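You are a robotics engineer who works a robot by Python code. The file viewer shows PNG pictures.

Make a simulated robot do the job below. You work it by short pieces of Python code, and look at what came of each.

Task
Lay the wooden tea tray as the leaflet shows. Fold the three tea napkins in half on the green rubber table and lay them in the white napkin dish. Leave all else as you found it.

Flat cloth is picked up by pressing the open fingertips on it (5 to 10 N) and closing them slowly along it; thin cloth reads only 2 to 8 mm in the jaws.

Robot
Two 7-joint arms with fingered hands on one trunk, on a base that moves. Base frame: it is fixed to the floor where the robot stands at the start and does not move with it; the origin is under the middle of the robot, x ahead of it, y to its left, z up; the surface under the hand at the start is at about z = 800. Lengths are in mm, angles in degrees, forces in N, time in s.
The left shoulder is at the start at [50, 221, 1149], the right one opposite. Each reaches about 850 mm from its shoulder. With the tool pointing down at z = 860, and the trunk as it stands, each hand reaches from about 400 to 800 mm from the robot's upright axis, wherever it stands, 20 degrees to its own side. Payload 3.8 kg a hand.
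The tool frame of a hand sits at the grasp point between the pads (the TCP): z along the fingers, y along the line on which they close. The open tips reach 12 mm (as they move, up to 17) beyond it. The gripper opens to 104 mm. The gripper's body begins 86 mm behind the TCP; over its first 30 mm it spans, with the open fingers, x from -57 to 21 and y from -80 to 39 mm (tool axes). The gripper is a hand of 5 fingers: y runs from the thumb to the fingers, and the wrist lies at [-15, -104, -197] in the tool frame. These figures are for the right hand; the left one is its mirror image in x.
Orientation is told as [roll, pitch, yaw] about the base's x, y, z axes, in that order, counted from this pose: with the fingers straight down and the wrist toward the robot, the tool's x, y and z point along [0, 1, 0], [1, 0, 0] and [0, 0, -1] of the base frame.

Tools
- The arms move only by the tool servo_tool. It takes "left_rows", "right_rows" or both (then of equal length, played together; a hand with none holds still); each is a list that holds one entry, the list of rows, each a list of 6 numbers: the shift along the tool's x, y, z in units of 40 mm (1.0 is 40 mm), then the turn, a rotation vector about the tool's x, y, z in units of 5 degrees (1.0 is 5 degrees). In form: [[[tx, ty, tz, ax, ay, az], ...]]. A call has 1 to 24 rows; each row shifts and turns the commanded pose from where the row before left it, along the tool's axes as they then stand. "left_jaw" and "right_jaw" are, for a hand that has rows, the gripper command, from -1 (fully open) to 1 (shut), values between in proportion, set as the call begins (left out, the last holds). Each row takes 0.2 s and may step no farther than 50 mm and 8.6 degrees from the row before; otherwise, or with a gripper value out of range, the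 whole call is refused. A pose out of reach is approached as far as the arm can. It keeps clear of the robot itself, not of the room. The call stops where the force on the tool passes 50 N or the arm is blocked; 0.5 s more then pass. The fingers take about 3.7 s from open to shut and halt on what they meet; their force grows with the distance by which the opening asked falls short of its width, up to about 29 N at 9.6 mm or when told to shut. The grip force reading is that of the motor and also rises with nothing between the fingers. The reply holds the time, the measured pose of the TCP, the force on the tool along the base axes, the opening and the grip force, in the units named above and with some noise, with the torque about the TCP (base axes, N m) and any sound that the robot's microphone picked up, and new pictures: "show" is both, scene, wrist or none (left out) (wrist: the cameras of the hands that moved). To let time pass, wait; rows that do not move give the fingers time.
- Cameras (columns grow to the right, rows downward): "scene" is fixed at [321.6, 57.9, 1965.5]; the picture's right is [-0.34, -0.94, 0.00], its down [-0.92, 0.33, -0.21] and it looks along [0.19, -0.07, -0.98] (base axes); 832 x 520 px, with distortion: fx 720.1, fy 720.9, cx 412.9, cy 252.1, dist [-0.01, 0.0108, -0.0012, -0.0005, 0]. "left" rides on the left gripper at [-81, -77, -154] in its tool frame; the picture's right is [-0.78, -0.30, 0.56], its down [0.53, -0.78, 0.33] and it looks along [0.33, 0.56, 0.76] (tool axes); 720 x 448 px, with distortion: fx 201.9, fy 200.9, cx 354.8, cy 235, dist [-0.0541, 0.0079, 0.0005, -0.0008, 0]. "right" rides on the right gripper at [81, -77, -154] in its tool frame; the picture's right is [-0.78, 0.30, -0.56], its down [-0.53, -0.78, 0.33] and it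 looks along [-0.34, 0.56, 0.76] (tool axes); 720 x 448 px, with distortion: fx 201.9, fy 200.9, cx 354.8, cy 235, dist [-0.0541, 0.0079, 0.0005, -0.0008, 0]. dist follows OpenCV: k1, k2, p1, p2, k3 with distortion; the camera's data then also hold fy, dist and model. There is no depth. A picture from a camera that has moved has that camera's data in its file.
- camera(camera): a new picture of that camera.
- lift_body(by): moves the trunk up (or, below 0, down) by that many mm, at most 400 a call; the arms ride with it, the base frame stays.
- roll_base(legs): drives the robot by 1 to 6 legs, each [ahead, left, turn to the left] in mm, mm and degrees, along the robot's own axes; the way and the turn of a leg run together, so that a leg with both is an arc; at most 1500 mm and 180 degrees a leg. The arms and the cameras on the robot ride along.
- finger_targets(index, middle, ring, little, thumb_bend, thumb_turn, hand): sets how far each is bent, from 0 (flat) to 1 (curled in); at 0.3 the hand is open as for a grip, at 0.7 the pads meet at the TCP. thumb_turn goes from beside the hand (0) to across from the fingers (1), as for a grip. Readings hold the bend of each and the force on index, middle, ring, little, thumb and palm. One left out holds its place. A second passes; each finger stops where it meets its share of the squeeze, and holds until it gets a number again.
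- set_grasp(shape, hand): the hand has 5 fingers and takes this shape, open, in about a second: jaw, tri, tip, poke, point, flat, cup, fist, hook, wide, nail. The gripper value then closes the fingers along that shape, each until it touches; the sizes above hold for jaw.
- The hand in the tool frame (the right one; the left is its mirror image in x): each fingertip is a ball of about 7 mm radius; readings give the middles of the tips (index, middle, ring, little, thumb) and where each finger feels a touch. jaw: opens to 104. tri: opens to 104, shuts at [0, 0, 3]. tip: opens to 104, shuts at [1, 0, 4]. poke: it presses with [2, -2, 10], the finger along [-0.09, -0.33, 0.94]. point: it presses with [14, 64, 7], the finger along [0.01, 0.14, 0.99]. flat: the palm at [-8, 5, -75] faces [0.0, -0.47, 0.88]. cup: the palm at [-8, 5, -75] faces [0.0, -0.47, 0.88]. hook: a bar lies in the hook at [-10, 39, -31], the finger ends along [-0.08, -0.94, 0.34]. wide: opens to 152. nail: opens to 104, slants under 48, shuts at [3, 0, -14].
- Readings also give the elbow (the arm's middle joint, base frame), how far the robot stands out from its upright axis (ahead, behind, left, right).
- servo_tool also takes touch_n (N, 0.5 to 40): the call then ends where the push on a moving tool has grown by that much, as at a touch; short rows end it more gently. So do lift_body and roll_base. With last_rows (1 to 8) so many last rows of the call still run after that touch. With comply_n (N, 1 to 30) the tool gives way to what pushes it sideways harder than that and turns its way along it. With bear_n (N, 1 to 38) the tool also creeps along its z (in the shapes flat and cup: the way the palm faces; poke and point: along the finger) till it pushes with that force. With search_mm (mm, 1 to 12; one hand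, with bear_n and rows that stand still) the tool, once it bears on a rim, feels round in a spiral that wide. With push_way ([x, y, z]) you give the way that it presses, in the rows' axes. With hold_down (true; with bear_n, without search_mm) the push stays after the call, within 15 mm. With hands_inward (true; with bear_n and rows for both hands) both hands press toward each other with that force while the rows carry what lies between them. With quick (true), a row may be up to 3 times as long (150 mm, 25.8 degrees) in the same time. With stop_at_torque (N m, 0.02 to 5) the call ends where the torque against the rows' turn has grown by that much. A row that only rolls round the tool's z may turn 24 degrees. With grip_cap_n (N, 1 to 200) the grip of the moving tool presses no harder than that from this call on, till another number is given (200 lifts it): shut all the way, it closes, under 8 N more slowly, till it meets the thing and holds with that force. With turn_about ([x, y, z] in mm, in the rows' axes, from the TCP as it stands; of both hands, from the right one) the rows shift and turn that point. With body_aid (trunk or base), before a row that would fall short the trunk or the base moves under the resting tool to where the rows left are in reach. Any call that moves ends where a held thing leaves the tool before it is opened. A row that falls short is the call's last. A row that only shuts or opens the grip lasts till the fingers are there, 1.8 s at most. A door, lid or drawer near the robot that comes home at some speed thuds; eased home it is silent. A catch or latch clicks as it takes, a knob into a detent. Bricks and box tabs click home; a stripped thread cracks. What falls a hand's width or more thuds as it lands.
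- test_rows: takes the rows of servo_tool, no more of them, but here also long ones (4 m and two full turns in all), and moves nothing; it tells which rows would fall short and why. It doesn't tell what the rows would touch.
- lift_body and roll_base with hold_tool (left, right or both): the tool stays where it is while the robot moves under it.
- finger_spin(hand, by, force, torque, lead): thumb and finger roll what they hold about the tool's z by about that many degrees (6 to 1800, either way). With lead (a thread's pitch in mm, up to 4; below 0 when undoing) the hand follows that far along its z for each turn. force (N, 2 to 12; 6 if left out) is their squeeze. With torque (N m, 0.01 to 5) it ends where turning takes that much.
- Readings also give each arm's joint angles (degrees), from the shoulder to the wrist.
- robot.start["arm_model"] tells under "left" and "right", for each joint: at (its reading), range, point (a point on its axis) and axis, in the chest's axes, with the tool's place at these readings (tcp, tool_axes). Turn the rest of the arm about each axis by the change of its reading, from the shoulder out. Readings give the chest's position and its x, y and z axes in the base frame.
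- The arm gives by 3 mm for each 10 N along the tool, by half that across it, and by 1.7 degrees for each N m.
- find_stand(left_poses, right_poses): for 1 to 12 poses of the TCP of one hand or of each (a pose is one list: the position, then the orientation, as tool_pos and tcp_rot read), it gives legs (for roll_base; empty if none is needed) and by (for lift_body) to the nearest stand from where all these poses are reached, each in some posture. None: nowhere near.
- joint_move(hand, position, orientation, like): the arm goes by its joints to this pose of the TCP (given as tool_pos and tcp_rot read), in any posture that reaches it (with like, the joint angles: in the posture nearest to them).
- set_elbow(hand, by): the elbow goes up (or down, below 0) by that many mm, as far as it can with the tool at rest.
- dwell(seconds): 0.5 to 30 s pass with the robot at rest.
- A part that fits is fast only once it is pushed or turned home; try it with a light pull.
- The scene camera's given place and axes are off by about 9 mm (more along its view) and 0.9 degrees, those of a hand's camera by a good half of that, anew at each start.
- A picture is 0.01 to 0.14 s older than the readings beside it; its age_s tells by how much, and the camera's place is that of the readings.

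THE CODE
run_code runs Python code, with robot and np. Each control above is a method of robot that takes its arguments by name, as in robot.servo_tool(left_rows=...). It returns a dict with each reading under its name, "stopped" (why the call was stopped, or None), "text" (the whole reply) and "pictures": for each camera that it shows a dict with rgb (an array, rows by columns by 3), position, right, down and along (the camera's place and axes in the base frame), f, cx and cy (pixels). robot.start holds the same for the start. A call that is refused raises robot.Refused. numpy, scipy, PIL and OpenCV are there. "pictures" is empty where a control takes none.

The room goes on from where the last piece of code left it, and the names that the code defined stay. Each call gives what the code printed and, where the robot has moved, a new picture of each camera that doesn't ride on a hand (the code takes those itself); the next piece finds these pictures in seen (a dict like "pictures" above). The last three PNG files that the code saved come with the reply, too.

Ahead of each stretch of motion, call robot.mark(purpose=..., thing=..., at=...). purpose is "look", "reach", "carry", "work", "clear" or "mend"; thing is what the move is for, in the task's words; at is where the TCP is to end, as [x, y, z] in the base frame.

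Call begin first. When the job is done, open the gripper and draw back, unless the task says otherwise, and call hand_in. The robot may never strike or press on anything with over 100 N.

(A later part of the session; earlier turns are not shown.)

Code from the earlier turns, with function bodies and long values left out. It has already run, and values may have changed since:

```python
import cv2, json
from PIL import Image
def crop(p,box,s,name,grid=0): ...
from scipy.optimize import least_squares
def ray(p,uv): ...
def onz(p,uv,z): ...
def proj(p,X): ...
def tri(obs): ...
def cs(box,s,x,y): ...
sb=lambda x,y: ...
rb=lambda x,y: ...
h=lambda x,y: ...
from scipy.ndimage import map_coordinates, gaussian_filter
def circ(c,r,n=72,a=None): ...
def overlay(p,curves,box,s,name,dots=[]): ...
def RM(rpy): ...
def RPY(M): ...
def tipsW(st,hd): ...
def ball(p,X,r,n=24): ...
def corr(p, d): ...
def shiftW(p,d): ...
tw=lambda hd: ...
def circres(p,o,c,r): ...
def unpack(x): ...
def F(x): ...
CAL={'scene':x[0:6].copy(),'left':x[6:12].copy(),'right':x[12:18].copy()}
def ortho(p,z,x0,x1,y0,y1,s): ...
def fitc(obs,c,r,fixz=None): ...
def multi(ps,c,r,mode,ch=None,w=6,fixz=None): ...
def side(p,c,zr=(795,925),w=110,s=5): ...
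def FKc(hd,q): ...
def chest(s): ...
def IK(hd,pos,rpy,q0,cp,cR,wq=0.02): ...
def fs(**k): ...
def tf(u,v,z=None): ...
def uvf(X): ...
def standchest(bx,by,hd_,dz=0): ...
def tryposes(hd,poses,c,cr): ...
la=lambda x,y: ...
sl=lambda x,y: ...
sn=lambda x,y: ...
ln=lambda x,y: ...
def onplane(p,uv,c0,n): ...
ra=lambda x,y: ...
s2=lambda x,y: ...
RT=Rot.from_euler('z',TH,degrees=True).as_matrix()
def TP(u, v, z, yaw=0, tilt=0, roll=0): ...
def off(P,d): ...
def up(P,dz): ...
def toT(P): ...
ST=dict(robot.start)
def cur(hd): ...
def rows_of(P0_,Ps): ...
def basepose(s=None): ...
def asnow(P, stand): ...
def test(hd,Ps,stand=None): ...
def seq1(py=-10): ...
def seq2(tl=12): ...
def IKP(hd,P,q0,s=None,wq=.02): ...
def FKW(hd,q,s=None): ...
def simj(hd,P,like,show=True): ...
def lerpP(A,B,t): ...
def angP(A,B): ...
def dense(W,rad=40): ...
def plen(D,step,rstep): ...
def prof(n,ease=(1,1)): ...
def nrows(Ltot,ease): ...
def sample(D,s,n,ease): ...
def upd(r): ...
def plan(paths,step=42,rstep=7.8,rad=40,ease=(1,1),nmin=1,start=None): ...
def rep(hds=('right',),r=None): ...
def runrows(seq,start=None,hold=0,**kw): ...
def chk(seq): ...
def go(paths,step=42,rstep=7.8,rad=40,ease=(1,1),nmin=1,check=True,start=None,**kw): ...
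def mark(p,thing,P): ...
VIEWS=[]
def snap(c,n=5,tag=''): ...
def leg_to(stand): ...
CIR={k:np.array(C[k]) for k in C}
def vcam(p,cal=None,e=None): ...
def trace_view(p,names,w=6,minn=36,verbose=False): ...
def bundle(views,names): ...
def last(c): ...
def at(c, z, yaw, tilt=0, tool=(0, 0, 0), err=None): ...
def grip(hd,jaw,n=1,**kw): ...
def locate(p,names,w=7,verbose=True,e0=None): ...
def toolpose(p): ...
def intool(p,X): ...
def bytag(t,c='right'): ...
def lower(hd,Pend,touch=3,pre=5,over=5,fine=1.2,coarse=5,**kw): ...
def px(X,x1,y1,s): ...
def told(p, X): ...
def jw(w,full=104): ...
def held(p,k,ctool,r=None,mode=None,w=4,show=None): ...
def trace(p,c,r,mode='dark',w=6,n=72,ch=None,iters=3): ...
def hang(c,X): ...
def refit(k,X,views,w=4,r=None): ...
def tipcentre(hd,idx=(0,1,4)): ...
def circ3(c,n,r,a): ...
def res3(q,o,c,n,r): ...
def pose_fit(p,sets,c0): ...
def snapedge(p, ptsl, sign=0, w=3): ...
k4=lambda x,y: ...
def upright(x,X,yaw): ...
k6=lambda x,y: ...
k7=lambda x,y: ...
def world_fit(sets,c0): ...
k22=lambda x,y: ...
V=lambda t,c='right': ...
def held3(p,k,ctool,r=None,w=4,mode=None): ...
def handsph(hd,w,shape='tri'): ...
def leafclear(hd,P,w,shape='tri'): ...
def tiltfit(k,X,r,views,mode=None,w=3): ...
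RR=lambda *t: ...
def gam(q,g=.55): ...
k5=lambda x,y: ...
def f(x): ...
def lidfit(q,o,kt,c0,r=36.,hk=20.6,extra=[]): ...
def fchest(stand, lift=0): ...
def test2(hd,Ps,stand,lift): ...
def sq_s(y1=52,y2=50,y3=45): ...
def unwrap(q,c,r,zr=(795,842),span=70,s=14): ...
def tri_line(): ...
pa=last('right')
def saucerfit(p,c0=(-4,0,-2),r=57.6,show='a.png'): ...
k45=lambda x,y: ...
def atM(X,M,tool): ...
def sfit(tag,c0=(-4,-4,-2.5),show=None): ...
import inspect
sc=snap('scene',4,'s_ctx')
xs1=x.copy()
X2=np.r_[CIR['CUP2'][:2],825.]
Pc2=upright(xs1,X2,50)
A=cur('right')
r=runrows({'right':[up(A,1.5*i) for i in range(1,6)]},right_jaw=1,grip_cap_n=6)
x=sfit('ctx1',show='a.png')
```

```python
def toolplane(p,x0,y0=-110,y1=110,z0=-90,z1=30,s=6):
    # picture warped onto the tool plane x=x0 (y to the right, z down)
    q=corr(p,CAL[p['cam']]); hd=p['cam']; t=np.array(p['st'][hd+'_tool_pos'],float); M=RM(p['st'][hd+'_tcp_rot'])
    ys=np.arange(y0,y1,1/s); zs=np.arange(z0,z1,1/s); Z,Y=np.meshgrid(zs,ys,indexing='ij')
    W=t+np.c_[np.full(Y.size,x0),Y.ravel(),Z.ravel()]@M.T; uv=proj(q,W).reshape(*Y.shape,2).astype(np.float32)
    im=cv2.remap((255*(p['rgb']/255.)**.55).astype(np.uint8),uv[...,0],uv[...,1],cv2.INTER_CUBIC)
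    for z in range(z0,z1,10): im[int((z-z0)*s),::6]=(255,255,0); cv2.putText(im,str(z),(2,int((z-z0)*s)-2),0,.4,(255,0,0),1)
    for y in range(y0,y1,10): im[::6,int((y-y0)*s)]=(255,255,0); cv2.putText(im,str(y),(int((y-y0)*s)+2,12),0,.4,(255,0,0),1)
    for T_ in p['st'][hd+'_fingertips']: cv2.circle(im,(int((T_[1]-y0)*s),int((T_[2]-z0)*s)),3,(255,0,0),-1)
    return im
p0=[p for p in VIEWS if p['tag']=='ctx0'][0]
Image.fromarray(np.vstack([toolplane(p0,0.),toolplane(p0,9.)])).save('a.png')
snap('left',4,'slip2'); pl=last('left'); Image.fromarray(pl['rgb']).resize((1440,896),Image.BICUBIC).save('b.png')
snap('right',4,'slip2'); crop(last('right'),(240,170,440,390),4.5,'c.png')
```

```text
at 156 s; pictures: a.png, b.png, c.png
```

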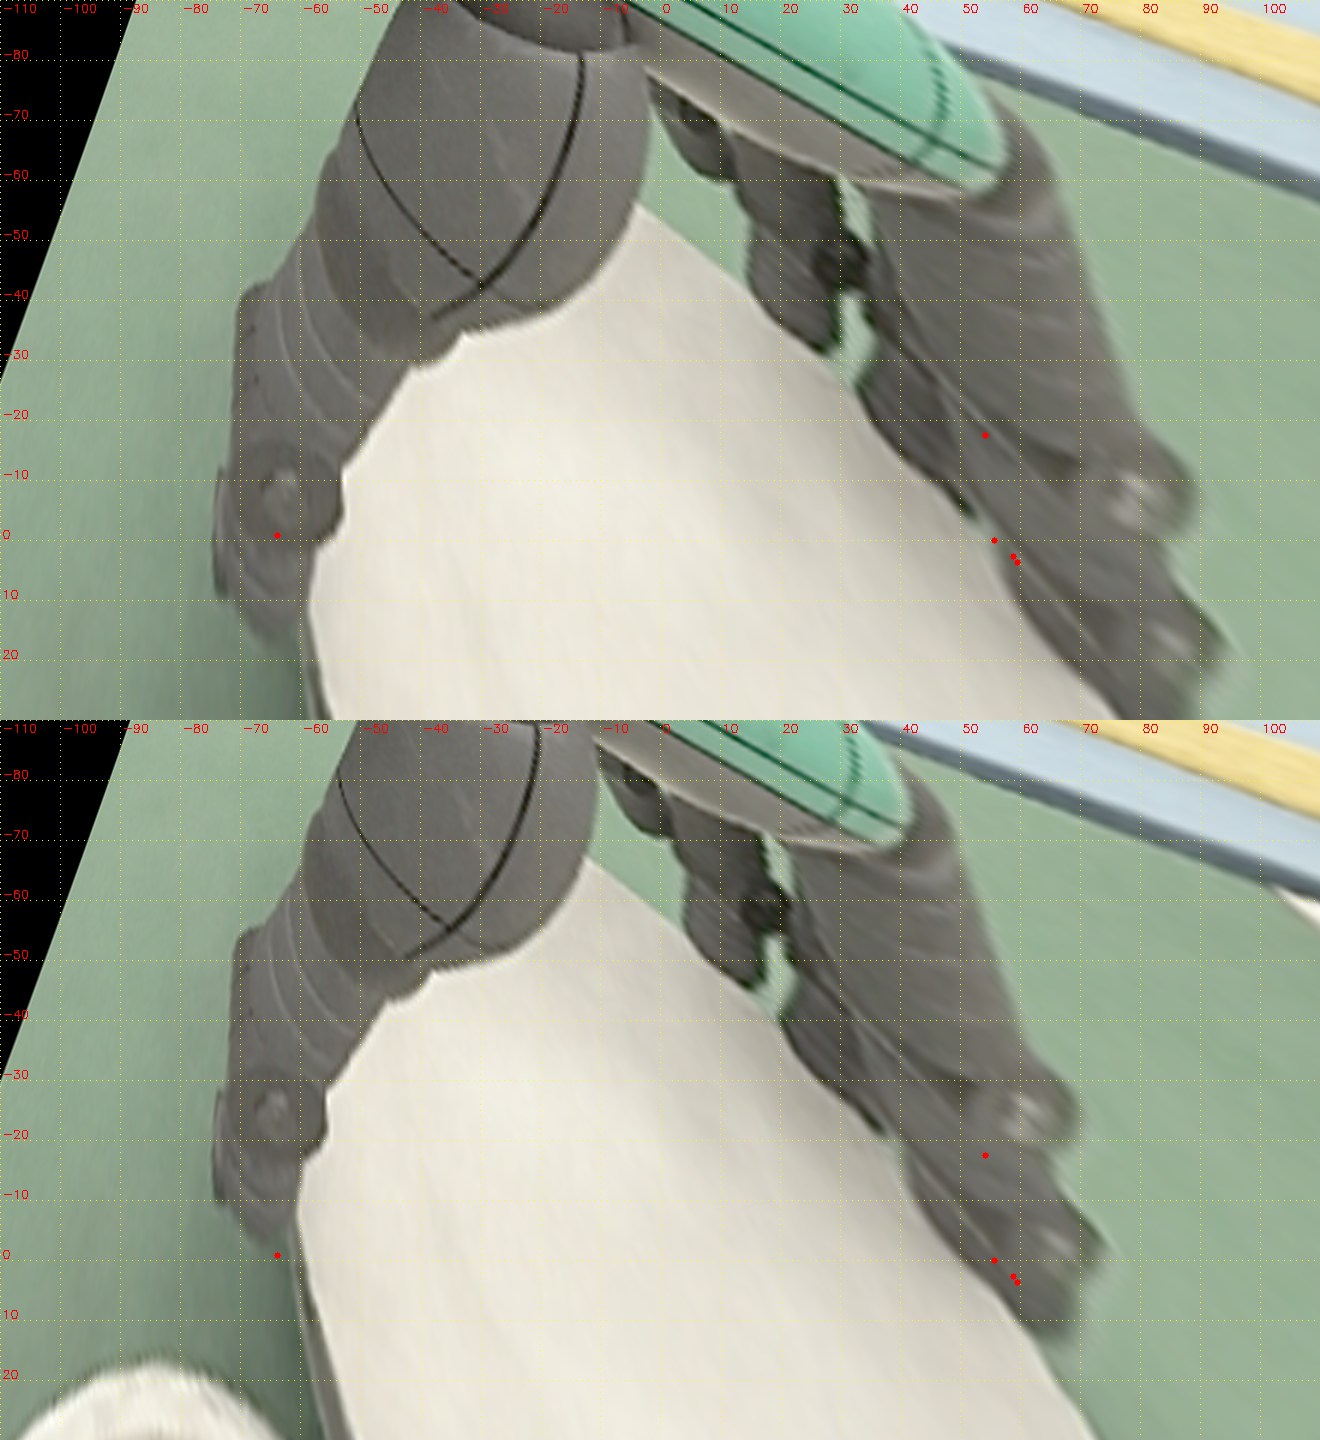

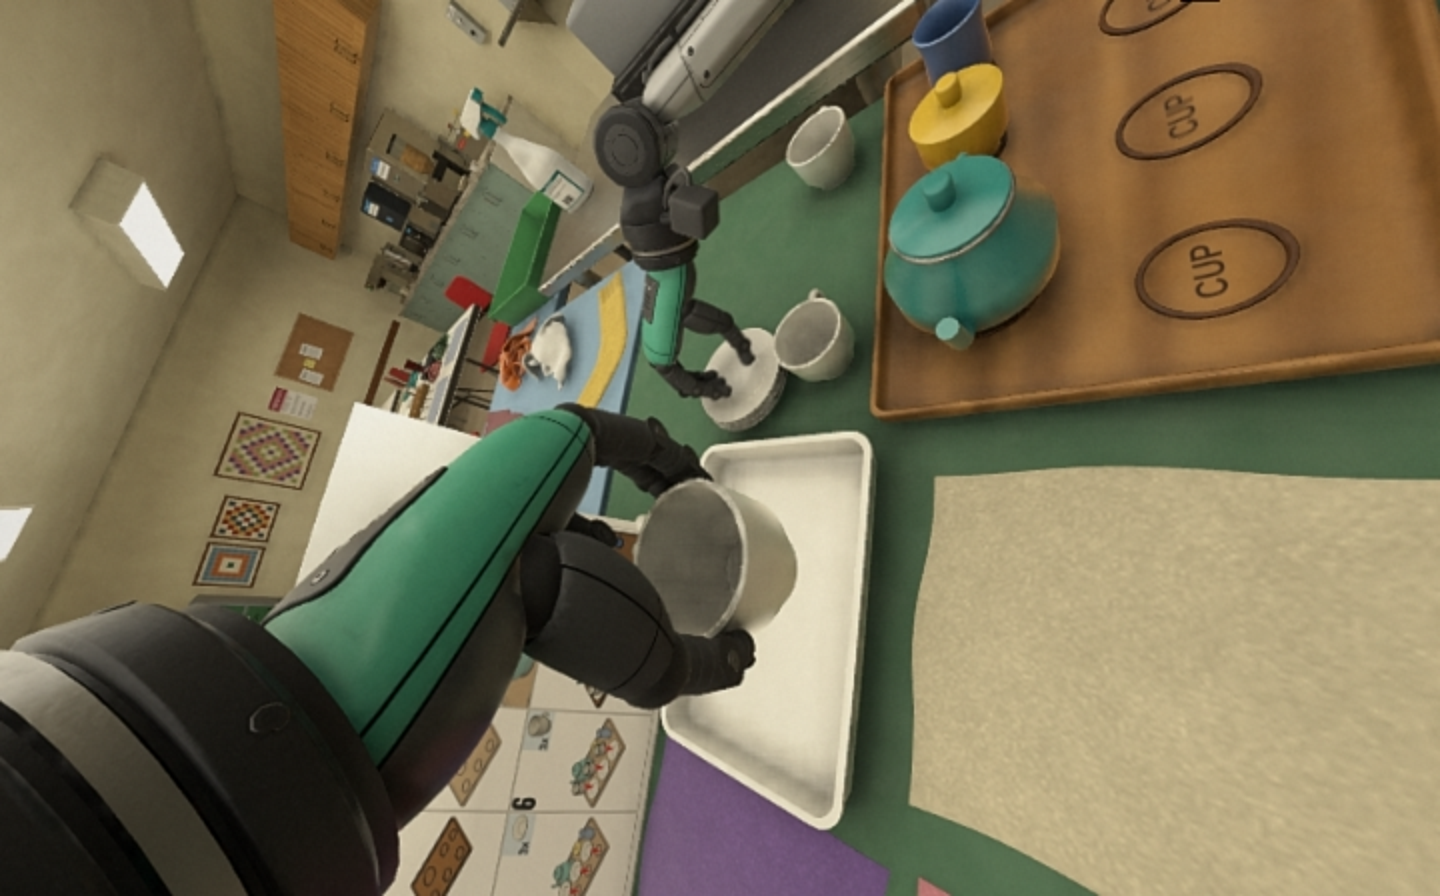

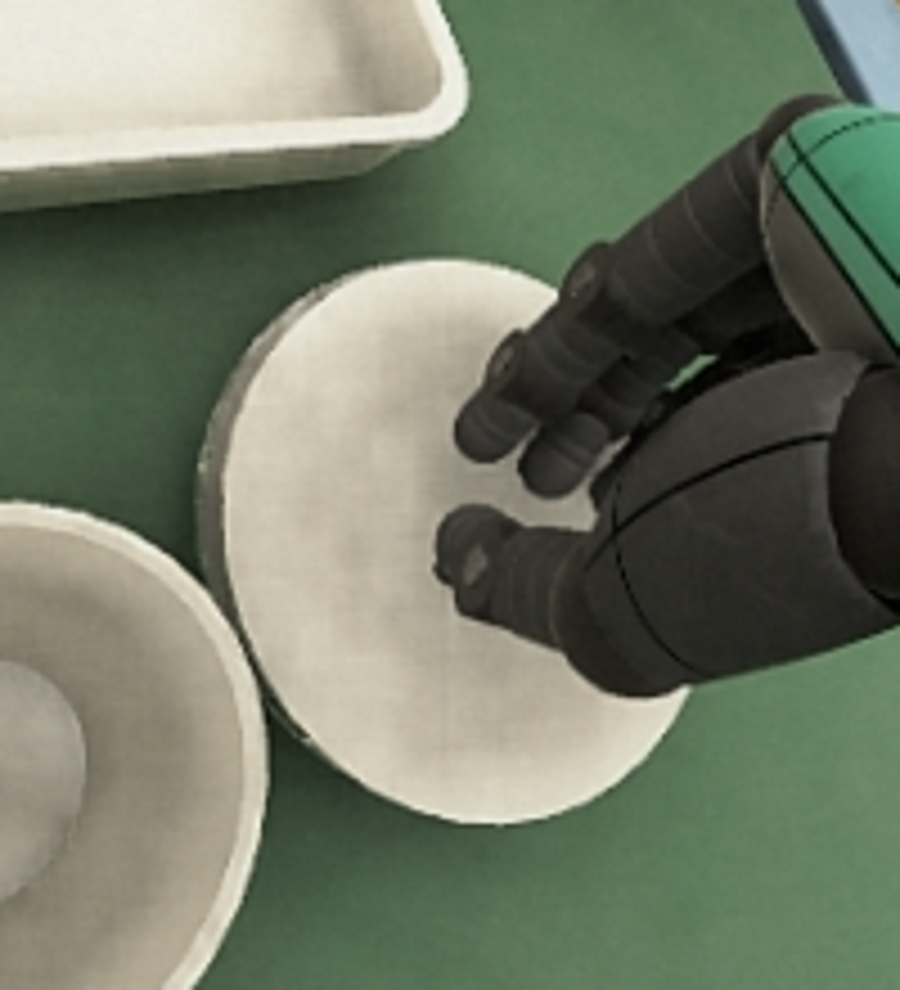

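```python
for p in VIEWS[-24:]:
    s=p['st']
    if p['cam']=='right': print(p['tag'],s['t'],toT((np.array(s['right_tool_pos']),RM(s['right_tcp_rot']))),s['right_wrist_force'],s['right_torque'],s['right_width'],np.round(p.get('err',np.zeros(6)),2))
print(pa['tag'],pa['err'])
pr=last('right'); print(pr['position'], cur('right'))
e=locate(pr,['cupA','CUP1','milk'],e0=pa['err'])
q=vcam(pr)
o,c1,r1=trace(q,np.r_[CIR['saucer'][:2],831.7] if 'saucer' in CIR else np.array([738.3,-168.6,831.7]),57.6,'fall',w=6,n=150)
print(len(o),c1,r1,RT.T@c1)
overlay(q,[],(240,170,440,390),4.5,'a.png',[o])
print(CIR.keys())
```

```text
ylidrel 113.6 [ 527.6 -232.8  879.7   69.7   -0.     0. ] [0.3, 0.0, 0.1] [-0.01, 0.04, 0.01] 39.4 [-1.5  1.8 -0.9  0.3  0.1  0.2]
sugar2 119.7 [ 528.1 -232.5  844.    52.1   -0.4    0.2] [1.0, 1.7, 0.4] [0.03, 0.03, 0.03] 65.1 [-1.5  1.7 -0.9  0.2  0.   0.1]
sugar3 122.4 [ 529.  -232.2  842.2   52.1   -0.2    3.6] [-0.3, -0.1, 1.8] [-0.05, 0.08, 0.01] 65.0 [-1.4  1.7 -0.9  0.2  0.1  0.1]
oversaucer 131.8 [755.7 -38.6 888.1  44.7  -0.   -0.1] [0.3, 0.1, 0.2] [-0.03, 0.02, 0.01] 150.8 [-1.   4.3 -1.1  0.1 -0.2  0.1]
atsaucer1 133.4 [755.4 -38.  830.5  44.7  -0.   -0.1] [0.5, 0.1, 0.2] [-0.04, 0.07, 0.03] 132.4 [-0.8  4.4 -1.2  0.  -0.5  0.2]
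s1held 135.4 [755.1 -38.2 831.6  44.7  -0.   -0.2] [0.7, 0.4, 2.5] [-0.05, 0.07, 0.03] 109.3 [-0.8  4.4 -1.2  0.  -0.5  0.2]
s1up 136.9 [755.4 -38.6 854.5  45.2   0.3   0.1] [0.4, 0.0, 0.0] [-0.02, 0.04, 0.01] 90.3 [-0.8  4.4 -1.2  0.  -0.5  0.2]
s1slip 136.9 [755.4 -38.6 854.5  45.2   0.3   0.1] [0.4, 0.0, 0.0] [-0.02, 0.04, 0.01] 90.3 [-1.1  4.1 -2.4 -0.  -0.  -0. ]
s1held 146.8 [755.3 -37.8 831.4  44.7   1.3   3. ] [0.3, 0.0, 2.0] [-0.04, 0.11, 0.03] 107.8 [-0.8  4.4 -1.2  0.  -0.5  0.2]
s1up 148.7 [755.  -37.7 839.3  45.2   1.2   3. ] [0.5, 0.1, -1.0] [-0.03, 0.06, 0.03] 110.5 [-0.8  4.4 -1.2  0.  -0.5  0.2]
creep1 151.7 [755.  -37.7 839.2  45.2   1.2   3. ] [0.5, 0.1, -1.0] [-0.03, 0.07, 0.03] 110.4 [-0.8  4.4 -1.2  0.  -0.5  0.2]
ctx0 151.7 [755.  -37.7 839.2  45.2   1.2   3. ] [0.5, 0.1, -1.0] [-0.03, 0.07, 0.03] 110.4 [-0.8  4.4 -1.2  0.  -0.5  0.2]
ctx1 152.7 [755.  -38.6 843.3  45.2   1.2   3. ] [0.3, 0.1, -0.1] [-0.02, 0.03, 0.01] 90.7 [-0.8  4.4 -1.2  0.  -0.5  0.2]
slip2 152.7 [755.  -38.6 843.3  45.2   1.2   3. ] [0.3, 0.1, -0.1] [-0.02, 0.03, 0.01] 90.7 [0. 0. 0. 0. 0. 0.]
atsaucer1 [-0.8  4.4 -1.2  0.  -0.5  0.2]
[ 628.7 -156.6 1000.4] (array([ 736.5, -170.4,  843.3]), array([[-0.6,  0.8, -0. ],
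       [ 0.8,  0.6,  0.1],
       [ 0.1,  0. , -1. ]]))
err [-0.94, 4.23, -2.05, 0.01, -0.02, -0.02] {'cupA': (72, 0.3)}
110 [ 735.1 -173.3  831.7] 57.21688074319415 [754.1 -41.7 831.7]
dict_keys(['TEA', 'SUGAR', 'MILK', 'CUP1', 'CUP2', 'CUP3', 'cupA', 'cupB', 'cupC', 'sugar', 'milk', 'strainer', 'saucer', 'pot', 'ylid', 'glid', 'pot0', 'sugar0', 'milk0', 'strainer0'])
at 156 s; pictures: a.png
```

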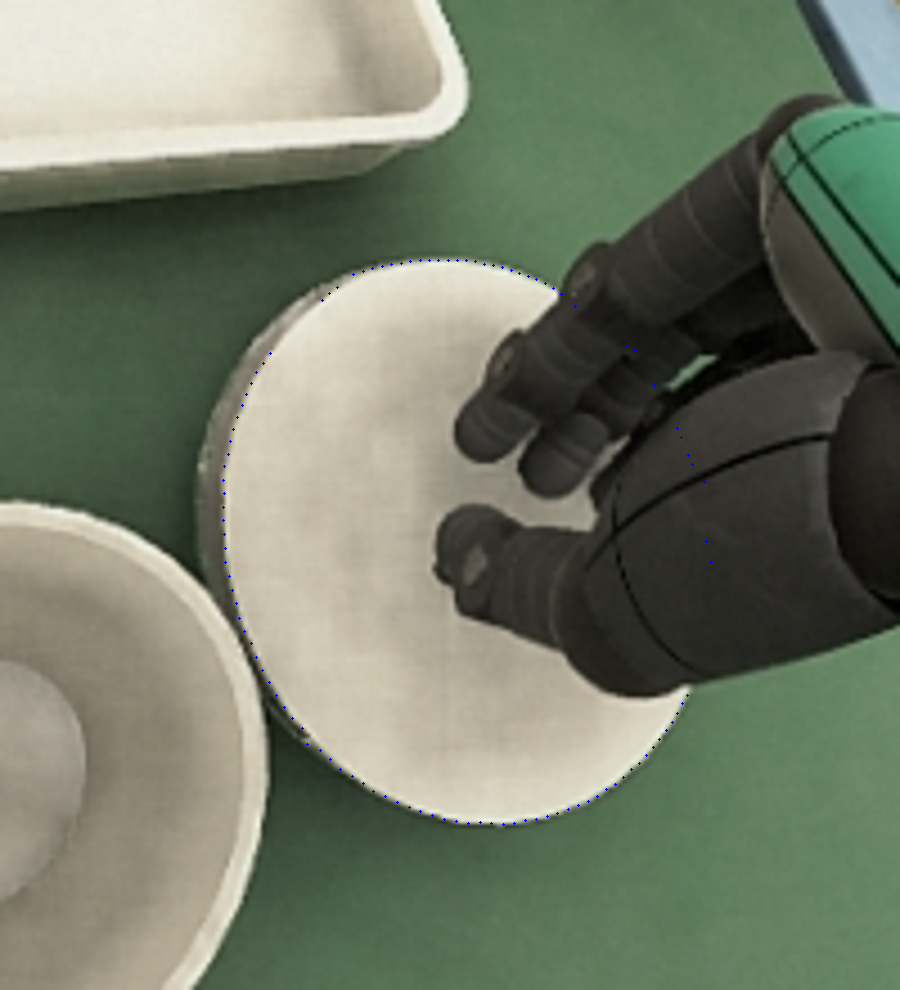

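```python
print([(p['tag'],p['st']['right_shape'],p['st']['right_width']) for p in VIEWS if p['cam']=='right'])
free=[p for p in VIEWS if p['cam']=='right' and 100<p['st']['right_width']<106]
held7=[p for p in VIEWS if p['tag']=='s1held' and p['cam']=='right'][0]
def gcrop(p,box,s):
    im=(255*(p['rgb']/255.)**.5).astype(np.uint8); im=np.array(Image.fromarray(im).crop(box).resize((int((box[2]-box[0])*s),int((box[3]-box[1])*s)),Image.BICUBIC))
    q=corr(p,CAL[p['cam']]); hd=p['cam']; t=np.array(p['st'][hd+'_tool_pos'],float); M=RM(p['st'][hd+'_tcp_rot'])
    for T_ in p['st'][hd+'_fingertips']:
        u=proj(q,t+M@np.array(T_)); cv2.circle(im,(int((u[0]+.5-box[0])*s),int((u[1]+.5-box[1])*s)),2,(255,0,0),-1)
        u2=proj(q,t+M@(np.array(T_)-[0,0,20])); cv2.line(im,(int((u[0]+.5-box[0])*s),int((u[1]+.5-box[1])*s)),(int((u2[0]+.5-box[0])*s),int((u2[1]+.5-box[1])*s)),(255,0,0),1)
    return im
L=[free[0],p0,held7]
Image.fromarray(np.vstack([np.hstack([gcrop(p,(345,185,420,255),7) for p in L]),np.hstack([gcrop(p,(305,310,380,380),7) for p in L])])).save('a.png')
```

```text
[('start', 'jaw', 103.7), ('lift', 'jaw', 103.7), ('pre', 'jaw', 103.7), ('abovepot', 'wide', 148.2), ('atpot', 'wide', 138.7), ('potheld0', 'wide', 109.5), ('potheld1', 'wide', 98.8), ('potover', 'wide', 99.0), ('potdown', 'wide', 98.5), ('oversugar', 'tri', 96.9), ('atsugar', 'tri', 88.1), ('sugarheld', 'tri', 63.8), ('sugarover', 'tri', 63.7), ('sugardown', 'tri', 63.7), ('overmilk', 'tri', 79.7), ('milkheld', 'tri', 42.2), ('milkover', 'tri', 42.1), ('milkdown', 'tri', 42.1), ('overstr', 'tri', 97.1), ('strheld', 'tri', 61.3), ('strover', 'tri', 60.6), ('strdown', 'tri', 53.0), ('str2', 'tri', 53.0), ('str3', 'tri', 52.8), ('str4', 'tri', 94.3), ('overglid', 'tri', 41.6), ('glidheld', 'tri', 9.4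), ('glidover', 'tri', 9.3), ('gliddown', 'tri', 9.6), ('overylid', 'tri', 35.0), ('ylidheld', 'tri', 10.2), ('ylidover', 'tri', 10.3), ('yliddown', 'tri', 11.1), ('ylidrel', 'tri', 39.4), ('sugar2', 'tri', 65.1), ('sugar3', 'tri', 65.0), ('oversaucer', 'wide', 150.8), ('atsaucer1', 'wide', 132.4), ('s1held', 'wide', 109.3), ('s1up', 'wide', 90.3), ('s1slip', 'wide', 90.3), ('s1held', 'wide', 107.8), ('s1up', 'wide', 110.5), ('creep1', 'wide', 110.4), ('ctx0', 'wide', 110.4), ('ctx1', 'wide', 90.7), ('slip2', 'wide', 90.7)]
at 156 s; pictures: a.png
```

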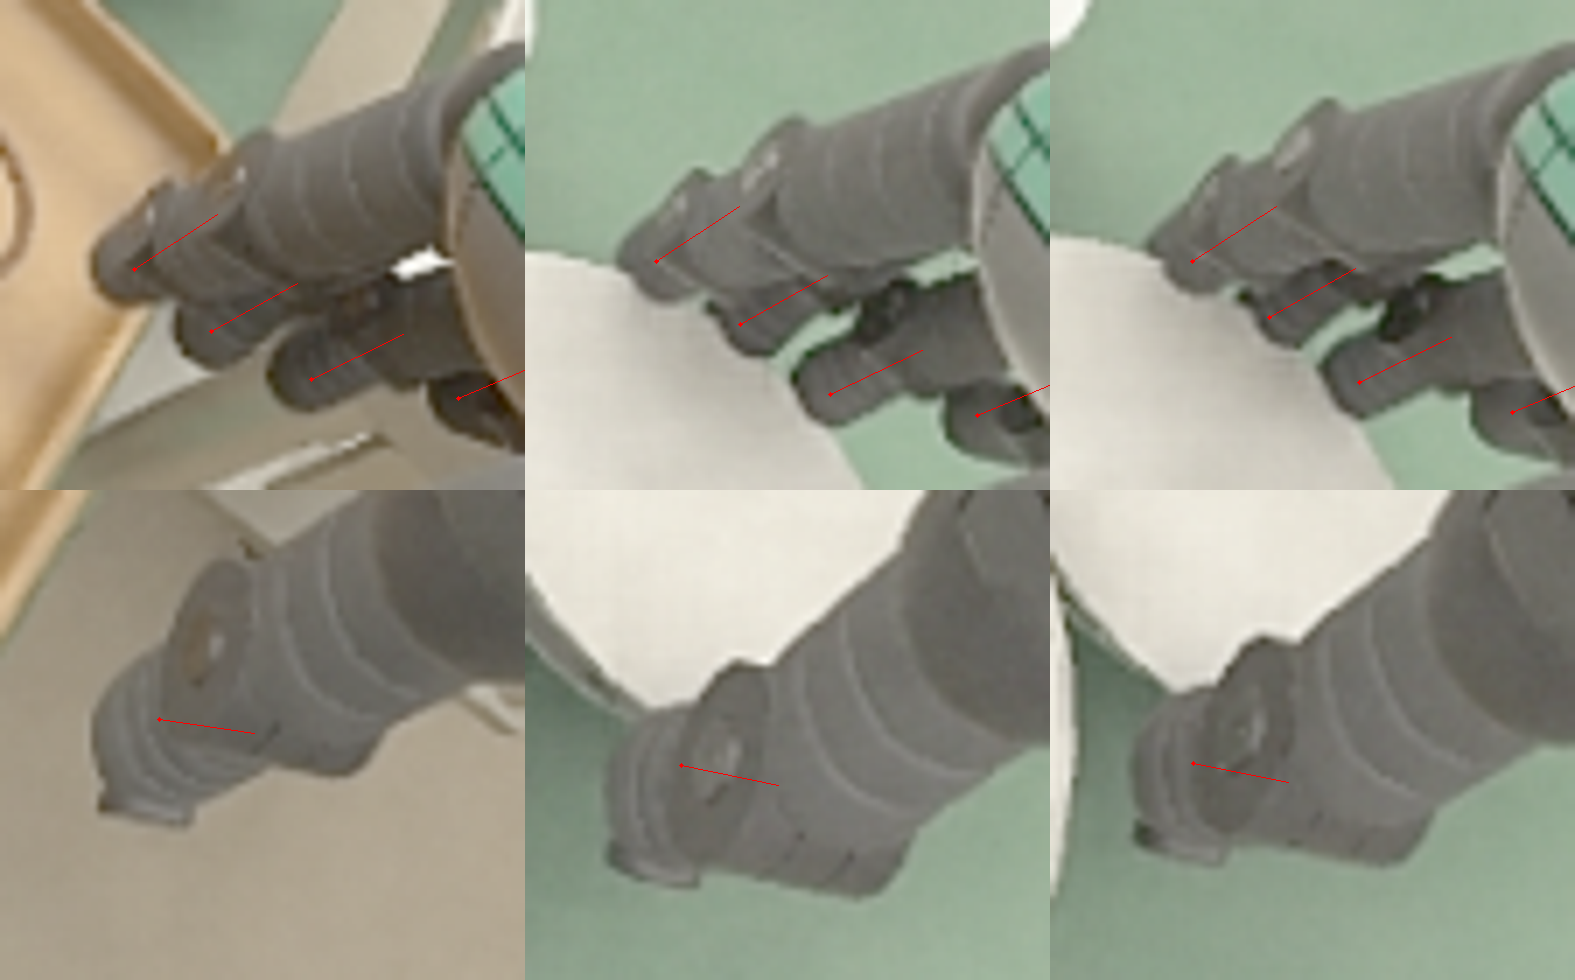

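```python
pr['err']=pa['err'].copy(); q=vcam(pr)
o,c1,r1=trace(q,np.array([735.1,-173.3,831.7]),57.6,'fall',w=4,n=150); print(c1,r1)
Ms=TP(0,0,0,45,1.8,3)[1]
Xs=told(pr,np.r_[c1[:2],826.5]); Pg=atM(Xs,Ms,(-4,-2,0)); Pg=(np.r_[Pg[0][:2],826.5+1.2],Ms); print(toT(Pg))
mark('mend','saucer',Pg)
A=cur('right'); Ph=(np.r_[Pg[0][:2],847.],Ms)
r=runrows({'right':[lerpP(A,Ph,t) for t in (.6,1)]},right_jaw=-0.82)
for i in range(3):
    if ST['right_width']>128: break
    r=grip('right',-0.82)
print(ST['right_fingertips'])
```

```text
[ 736.  -173.1  831.7] 57.587883155210186
[754.9 -41.4 827.7  45.    1.8   3. ]
right T [754.6 -41.4 846.9  45.2   1.9   2.9] F [0.4 0.3 0.2] w 75.8 gf 0.1 ff [0.1, 0.0, 0.0, 0.0, 0.1, 0.1] q [75, 11, -52, 39, 72, -58, -31]
t 156.7 stopped: None {'left_touch': [[-8.2, 35.2, 3.4], [6.6, 37.3, 4.2], None, None, [-0.8, -33.5, 2.0]], "right joints allow a turn about the tool's z of": [90.0, -10.0]}
right T [754.5 -41.2 847.   45.2   1.9   2.9] F [0.4 0.3 0.2] w 138.4 gf 0.1 ff [0.0, 0.1, 0.0, 0.0, 0.1, 0.1] q [75, 11, -52, 39, 72, -58, -31]
t 157.4 stopped: None {'left_mean force': [-0.03, 0.15, -1.35], 'left_touch': [[-8.2, 34.8, 4.8], [6.9, 36.8, 4.5], None, None, [-1.6, -33.5, 3.4]], 'right_mean force': [0.43, 0.35, 0.18], "right joints allow a turn about the tool's z of": [90.0, -10.0]}
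 tips [[5.4, 74.3, -8.3], [-11.8, 76.0, -6.8], [-27.7, 77.3, -11.4], [-44.5, 71.5, -29.8], [-2.4, -76.9, -8.0]]
[[5.4, 74.3, -8.3], [-11.8, 76.0, -6.8], [-27.7, 77.3, -11.4], [-44.5, 71.5, -29.8], [-2.4, -76.9, -8.0]]
at 157 s; pictures: scene
```

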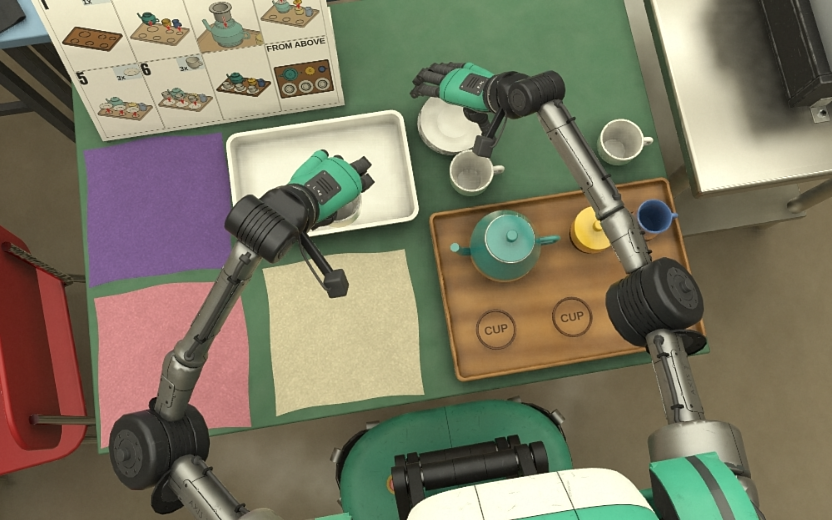

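```python
A=cur('right')
r=runrows({'right':[lerpP(A,Pg,t) for t in (.35,.7,1)]})
r=grip('right',1,n=1,grip_cap_n=6)
if ST['right_grasp_force']<4: r=grip('right',1,n=2)
print(ST.get('right_touch'))
x=sfit('s1held3',show='a.png')
```

```text
right T [754.9 -41.2 827.6  44.7   1.8   2.9] F [ 0.5  0.2 -0.4] w 138.1 gf 0.0 ff [0.1, 0.0, 0.0, 0.1, 0.0, 0.0] q [74, 10, -51, 36, 72, -56, -33]
t 158.7 stopped: None {'left_touch': [[-8.5, 34.3, 3.5], [6.8, 37.3, 2.9], None, None, [-1.6, -31.9, 1.3]], "right joints allow a turn about the tool's z of": [90.0, 0.0]}
right T [754.9 -41.4 829.5  44.7   2.    2.9] F [0.6 0.6 3.4] w 106.7 gf 5.7 ff [6.0, 2.5, 1.3, 0.0, 8.8, 0.0] q [74, 10, -51, 36, 72, -56, -33]
t 160.8 stopped: None {'left_mean force': [0.01, 0.13, -1.33], 'left_touch': [[-8.2, 34.7, 4.7], [7.4, 36.5, 3.6], None, None, [-1.8, -32.6, 1.6]], 'right_mean force': [0.51, 0.37, 1.07], 'right_touch': [[5.3, 55.6, 0.6], [-10.7, 56.0, 3.7], [-25.6, 52.9, 0.6], None, [0.3, -57.3, -2.7]], "right joints allow a turn about the tool's z of": [90.0, 0.0]}
 tips [[6.8, 60.1, 1.8], [-10.2, 61.0, 3.1], [-27.7, 57.4, 0.2], [-43.0, 52.9, -16.5], [0.9, -63.1, 0.1]]
[[5.3, 55.6, 0.6], [-10.7, 56.0, 3.7], [-25.6, 52.9, 0.6], None, [0.3, -57.3, -2.7]]
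n 72 fixz [-4.6 -1.2 -2.4] 58.1
centre [-3.4 -2.7 -6. ] tilt deg (axis toward x,y) [-2.6 -4. ] rms 0.31
at 161 s; pictures: scene, a.png
```

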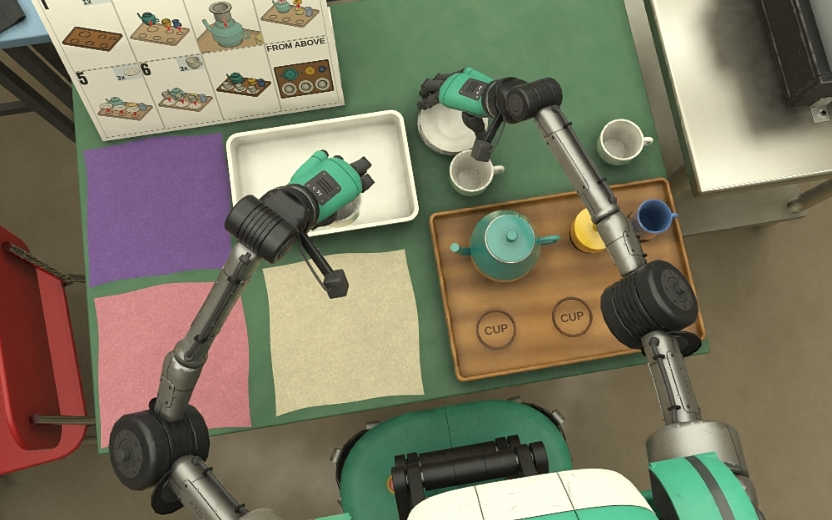

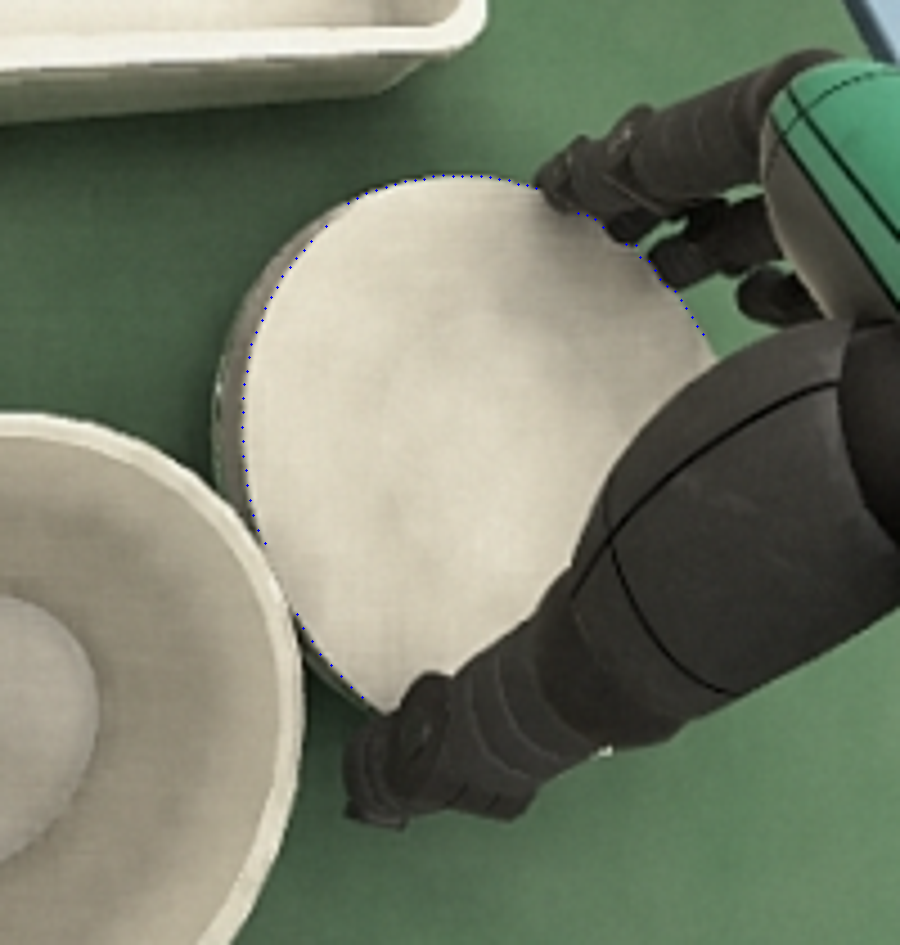

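```python
mark('carry','saucer',Pc2)
A=cur('right')
r=runrows({'right':[up(A,d) for d in (1,2,3.2,4.6,6.2,8)]})
print(ST['right_fingertips'],ST.get('right_touch'))
x=sfit('s1up3',c0=(-4,-3,-4),show='a.png')
```

```text
right T [755.7 -41.3 835.   44.7   1.8   2.9] F [ 0.4  0.2 -0.8] w 104.3 gf 6.0 ff [4.5, 1.9, 1.2, 0.0, 7.4, 0.0] q [74, 10, -51, 37, 72, -56, -32]
t 162.3 stopped: None {'left_touch': [[-8.1, 35.1, 4.2], [7.2, 36.1, 3.9], None, None, [-0.7, -32.9, 1.8]], 'right_touch': [[5.3, 52.8, 4.4], [-9.5, 55.2, 4.6], [-26.4, 52.0, 0.2], None, [-1.8, -58.6, -2.4]], "right joints allow a turn about the tool's z of": [90.0, -10.0]}
[[6.0, 57.6, 3.3], [-11.3, 59.9, 3.6], [-26.1, 58.1, 0.2], [-42.5, 52.2, -16.8], [-0.9, -63.9, 0.2]] [[5.3, 52.8, 4.4], [-9.5, 55.2, 4.6], [-26.4, 52.0, 0.2], None, [-1.8, -58.6, -2.4]]
n 49 fixz [-3.9 -4.  -4. ] 57.9
centre [-3.9 -2.8 -1.5] tilt deg (axis toward x,y) [-4.3 -0.9] rms 0.55
at 162 s; pictures: scene, a.png
```

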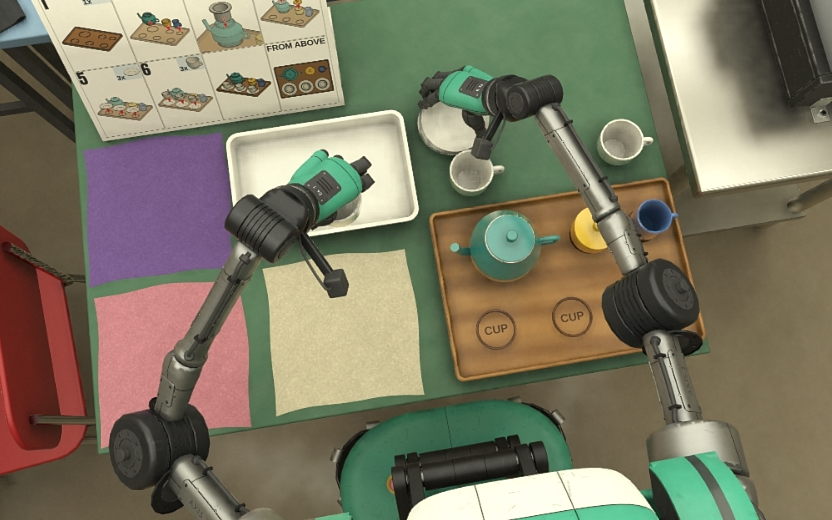

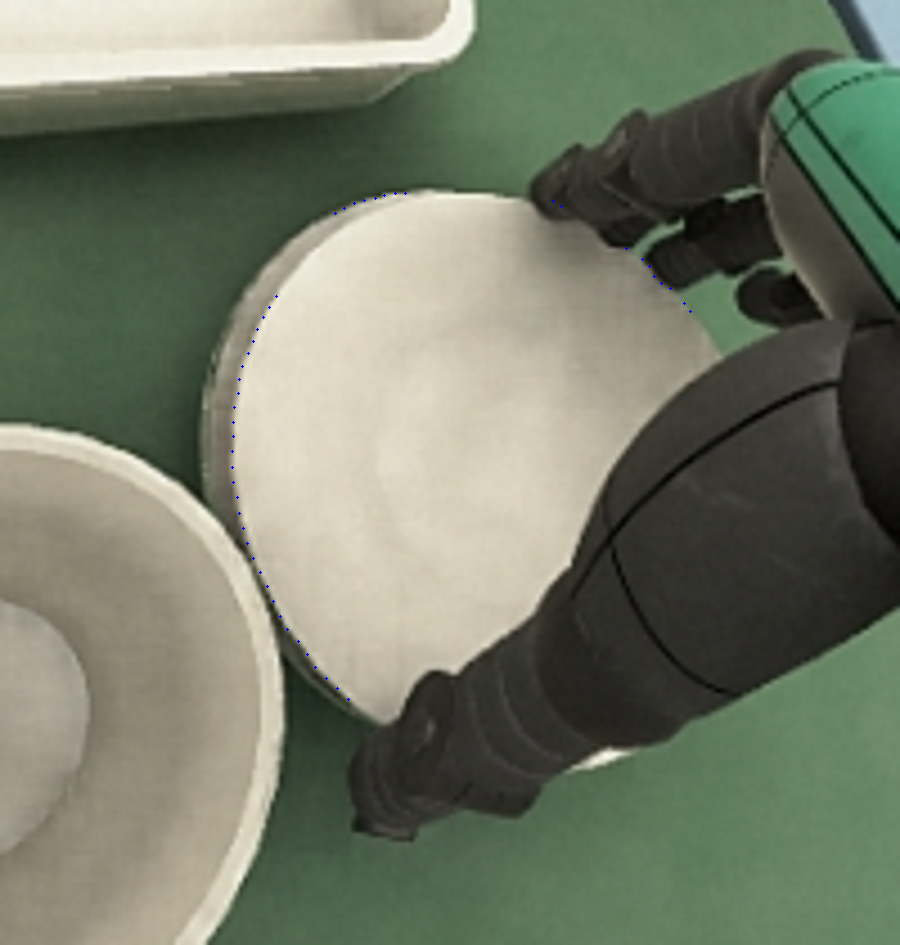

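```python
def rimfit(p,x0,r=57.6,w=2.5,iters=4,show=None,box=(240,170,440,390),verbose=True,dark=95):
    # x=[centre in tool, slopes]; bright inside -> darker outside, skipping the dark fingers
    q=vcam(p); P=toolpose(p); g=p['rgb'].astype(float).mean(2); gb=p['rgb'][...,2].astype(float); x=np.array(x0,float)
    for it in range(iters):
        n=np.array([x[3],x[4],1.]); n/=np.linalg.norm(n); c=P[0]+P[1]@x[:3]; N=P[1]@n
        a=np.linspace(0,2*np.pi,180,endpoint=False); uv=proj(q,circ3(c,N,r,a)); uc=proj(q,c)
        T_=np.roll(uv,-1,0)-np.roll(uv,1,0); nn=np.c_[T_[:,1],-T_[:,0]]; nn/=np.linalg.norm(nn,axis=1)[:,None]; nn*=np.sign(((uv-uc)*nn).sum(1))[:,None]
        s=np.arange(-w-2,w+2.01,.1); out=[]
        for u,d in zip(uv,nn):
            L=u+s[:,None]*d; v=map_coordinates(g,[L[:,1],L[:,0]],order=3); vb=map_coordinates(gb,[L[:,1],L[:,0]],order=1)
            dv=-np.gradient(v,.1); m=abs(s)<=w; k=np.nonzero(m)[0][dv[m].argmax()]
            if dv[k]<12 or abs(s[k])>w-.15 or v[k-18]<120: continue
            col=p['rgb'][int(round(L[min(k+20,len(s)-1),1])),int(round(L[min(k+20,len(s)-1),0]))].astype(float)
            if col.mean()<dark and col[1]<1.15*col[0]: continue
            out.append(L[k])
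        o=np.array(out)
        def f(x):
            n=np.array([x[3],x[4],1.]); n/=np.linalg.norm(n); return np.r_[res3(q,o,P[0]+P[1]@x[:3],P[1]@n,r),x[3:5]*.3]
        S=least_squares(f,x,loss='cauchy',f_scale=.3,x_scale=[1,1,1,.02,.02]); x=S.x; w=max(1.5,w*.7)
    n=np.array([x[3],x[4],1.]); n/=np.linalg.norm(n); c=P[0]+P[1]@x[:3]; N=-P[1]@n
    if verbose: print(p['tag'],len(o),'tool',x[:3],np.degrees(x[3:5]),'world',RT.T@c,'lean(u,v)',np.degrees((RT.T@N)[:2]),'mad',round(float(np.median(abs(S.fun))),2))
    if show: overlay(q,[circ3(c,N,r,np.linspace(0,6.28,90))],box,4.5,show,[o])
    return x
for tg,x0,sh in (('ctx0',[-4.6,-4,-2,-.02,-.03],None),('s1held3',[-3.4,-2.7,-6,-.045,-.06],'a.png'),('s1up3',[-4,-3,-2,-.12,-.06],'b.png')):
    rimfit([p for p in VIEWS if p['tag']==tg and p['cam']=='right'][-1],x0,w=4,show=sh)
pr['err']=pa['err'].copy(); rimfit(pr,[-4,-3,10,-.05,-.02],w=4)
snap('left',4,'s1up3'); crop(last('left'),(330,140,440,230),10,'c.png')
```

```text
ctx0 56 tool [-4.9 -3.3 -0.7] [-1.5 -1.2] world [754.7 -39.2 838.3] lean(u,v) [ 0.6 -1.2] mad 0.11
s1held3 67 tool [-3.7 -2.1 -4.8] [-2.8 -3.2] world [754.4 -41.5 832.8] lean(u,v) [0.4 0.7] mad 0.11
s1up3 73 tool [-4.7 -3.1 -2. ] [-8.9 -2.6] world [755.2 -42.7 835.5] lean(u,v) [-4.1  4.6] mad 0.1
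slip2 104 tool [-6.6 -4.1  9.9] [-3.5 -1.3] world [755.1 -41.4 831.8] lean(u,v) [-0.7  0.3] mad 0.09
at 162 s; pictures: a.png, b.png, c.png
```

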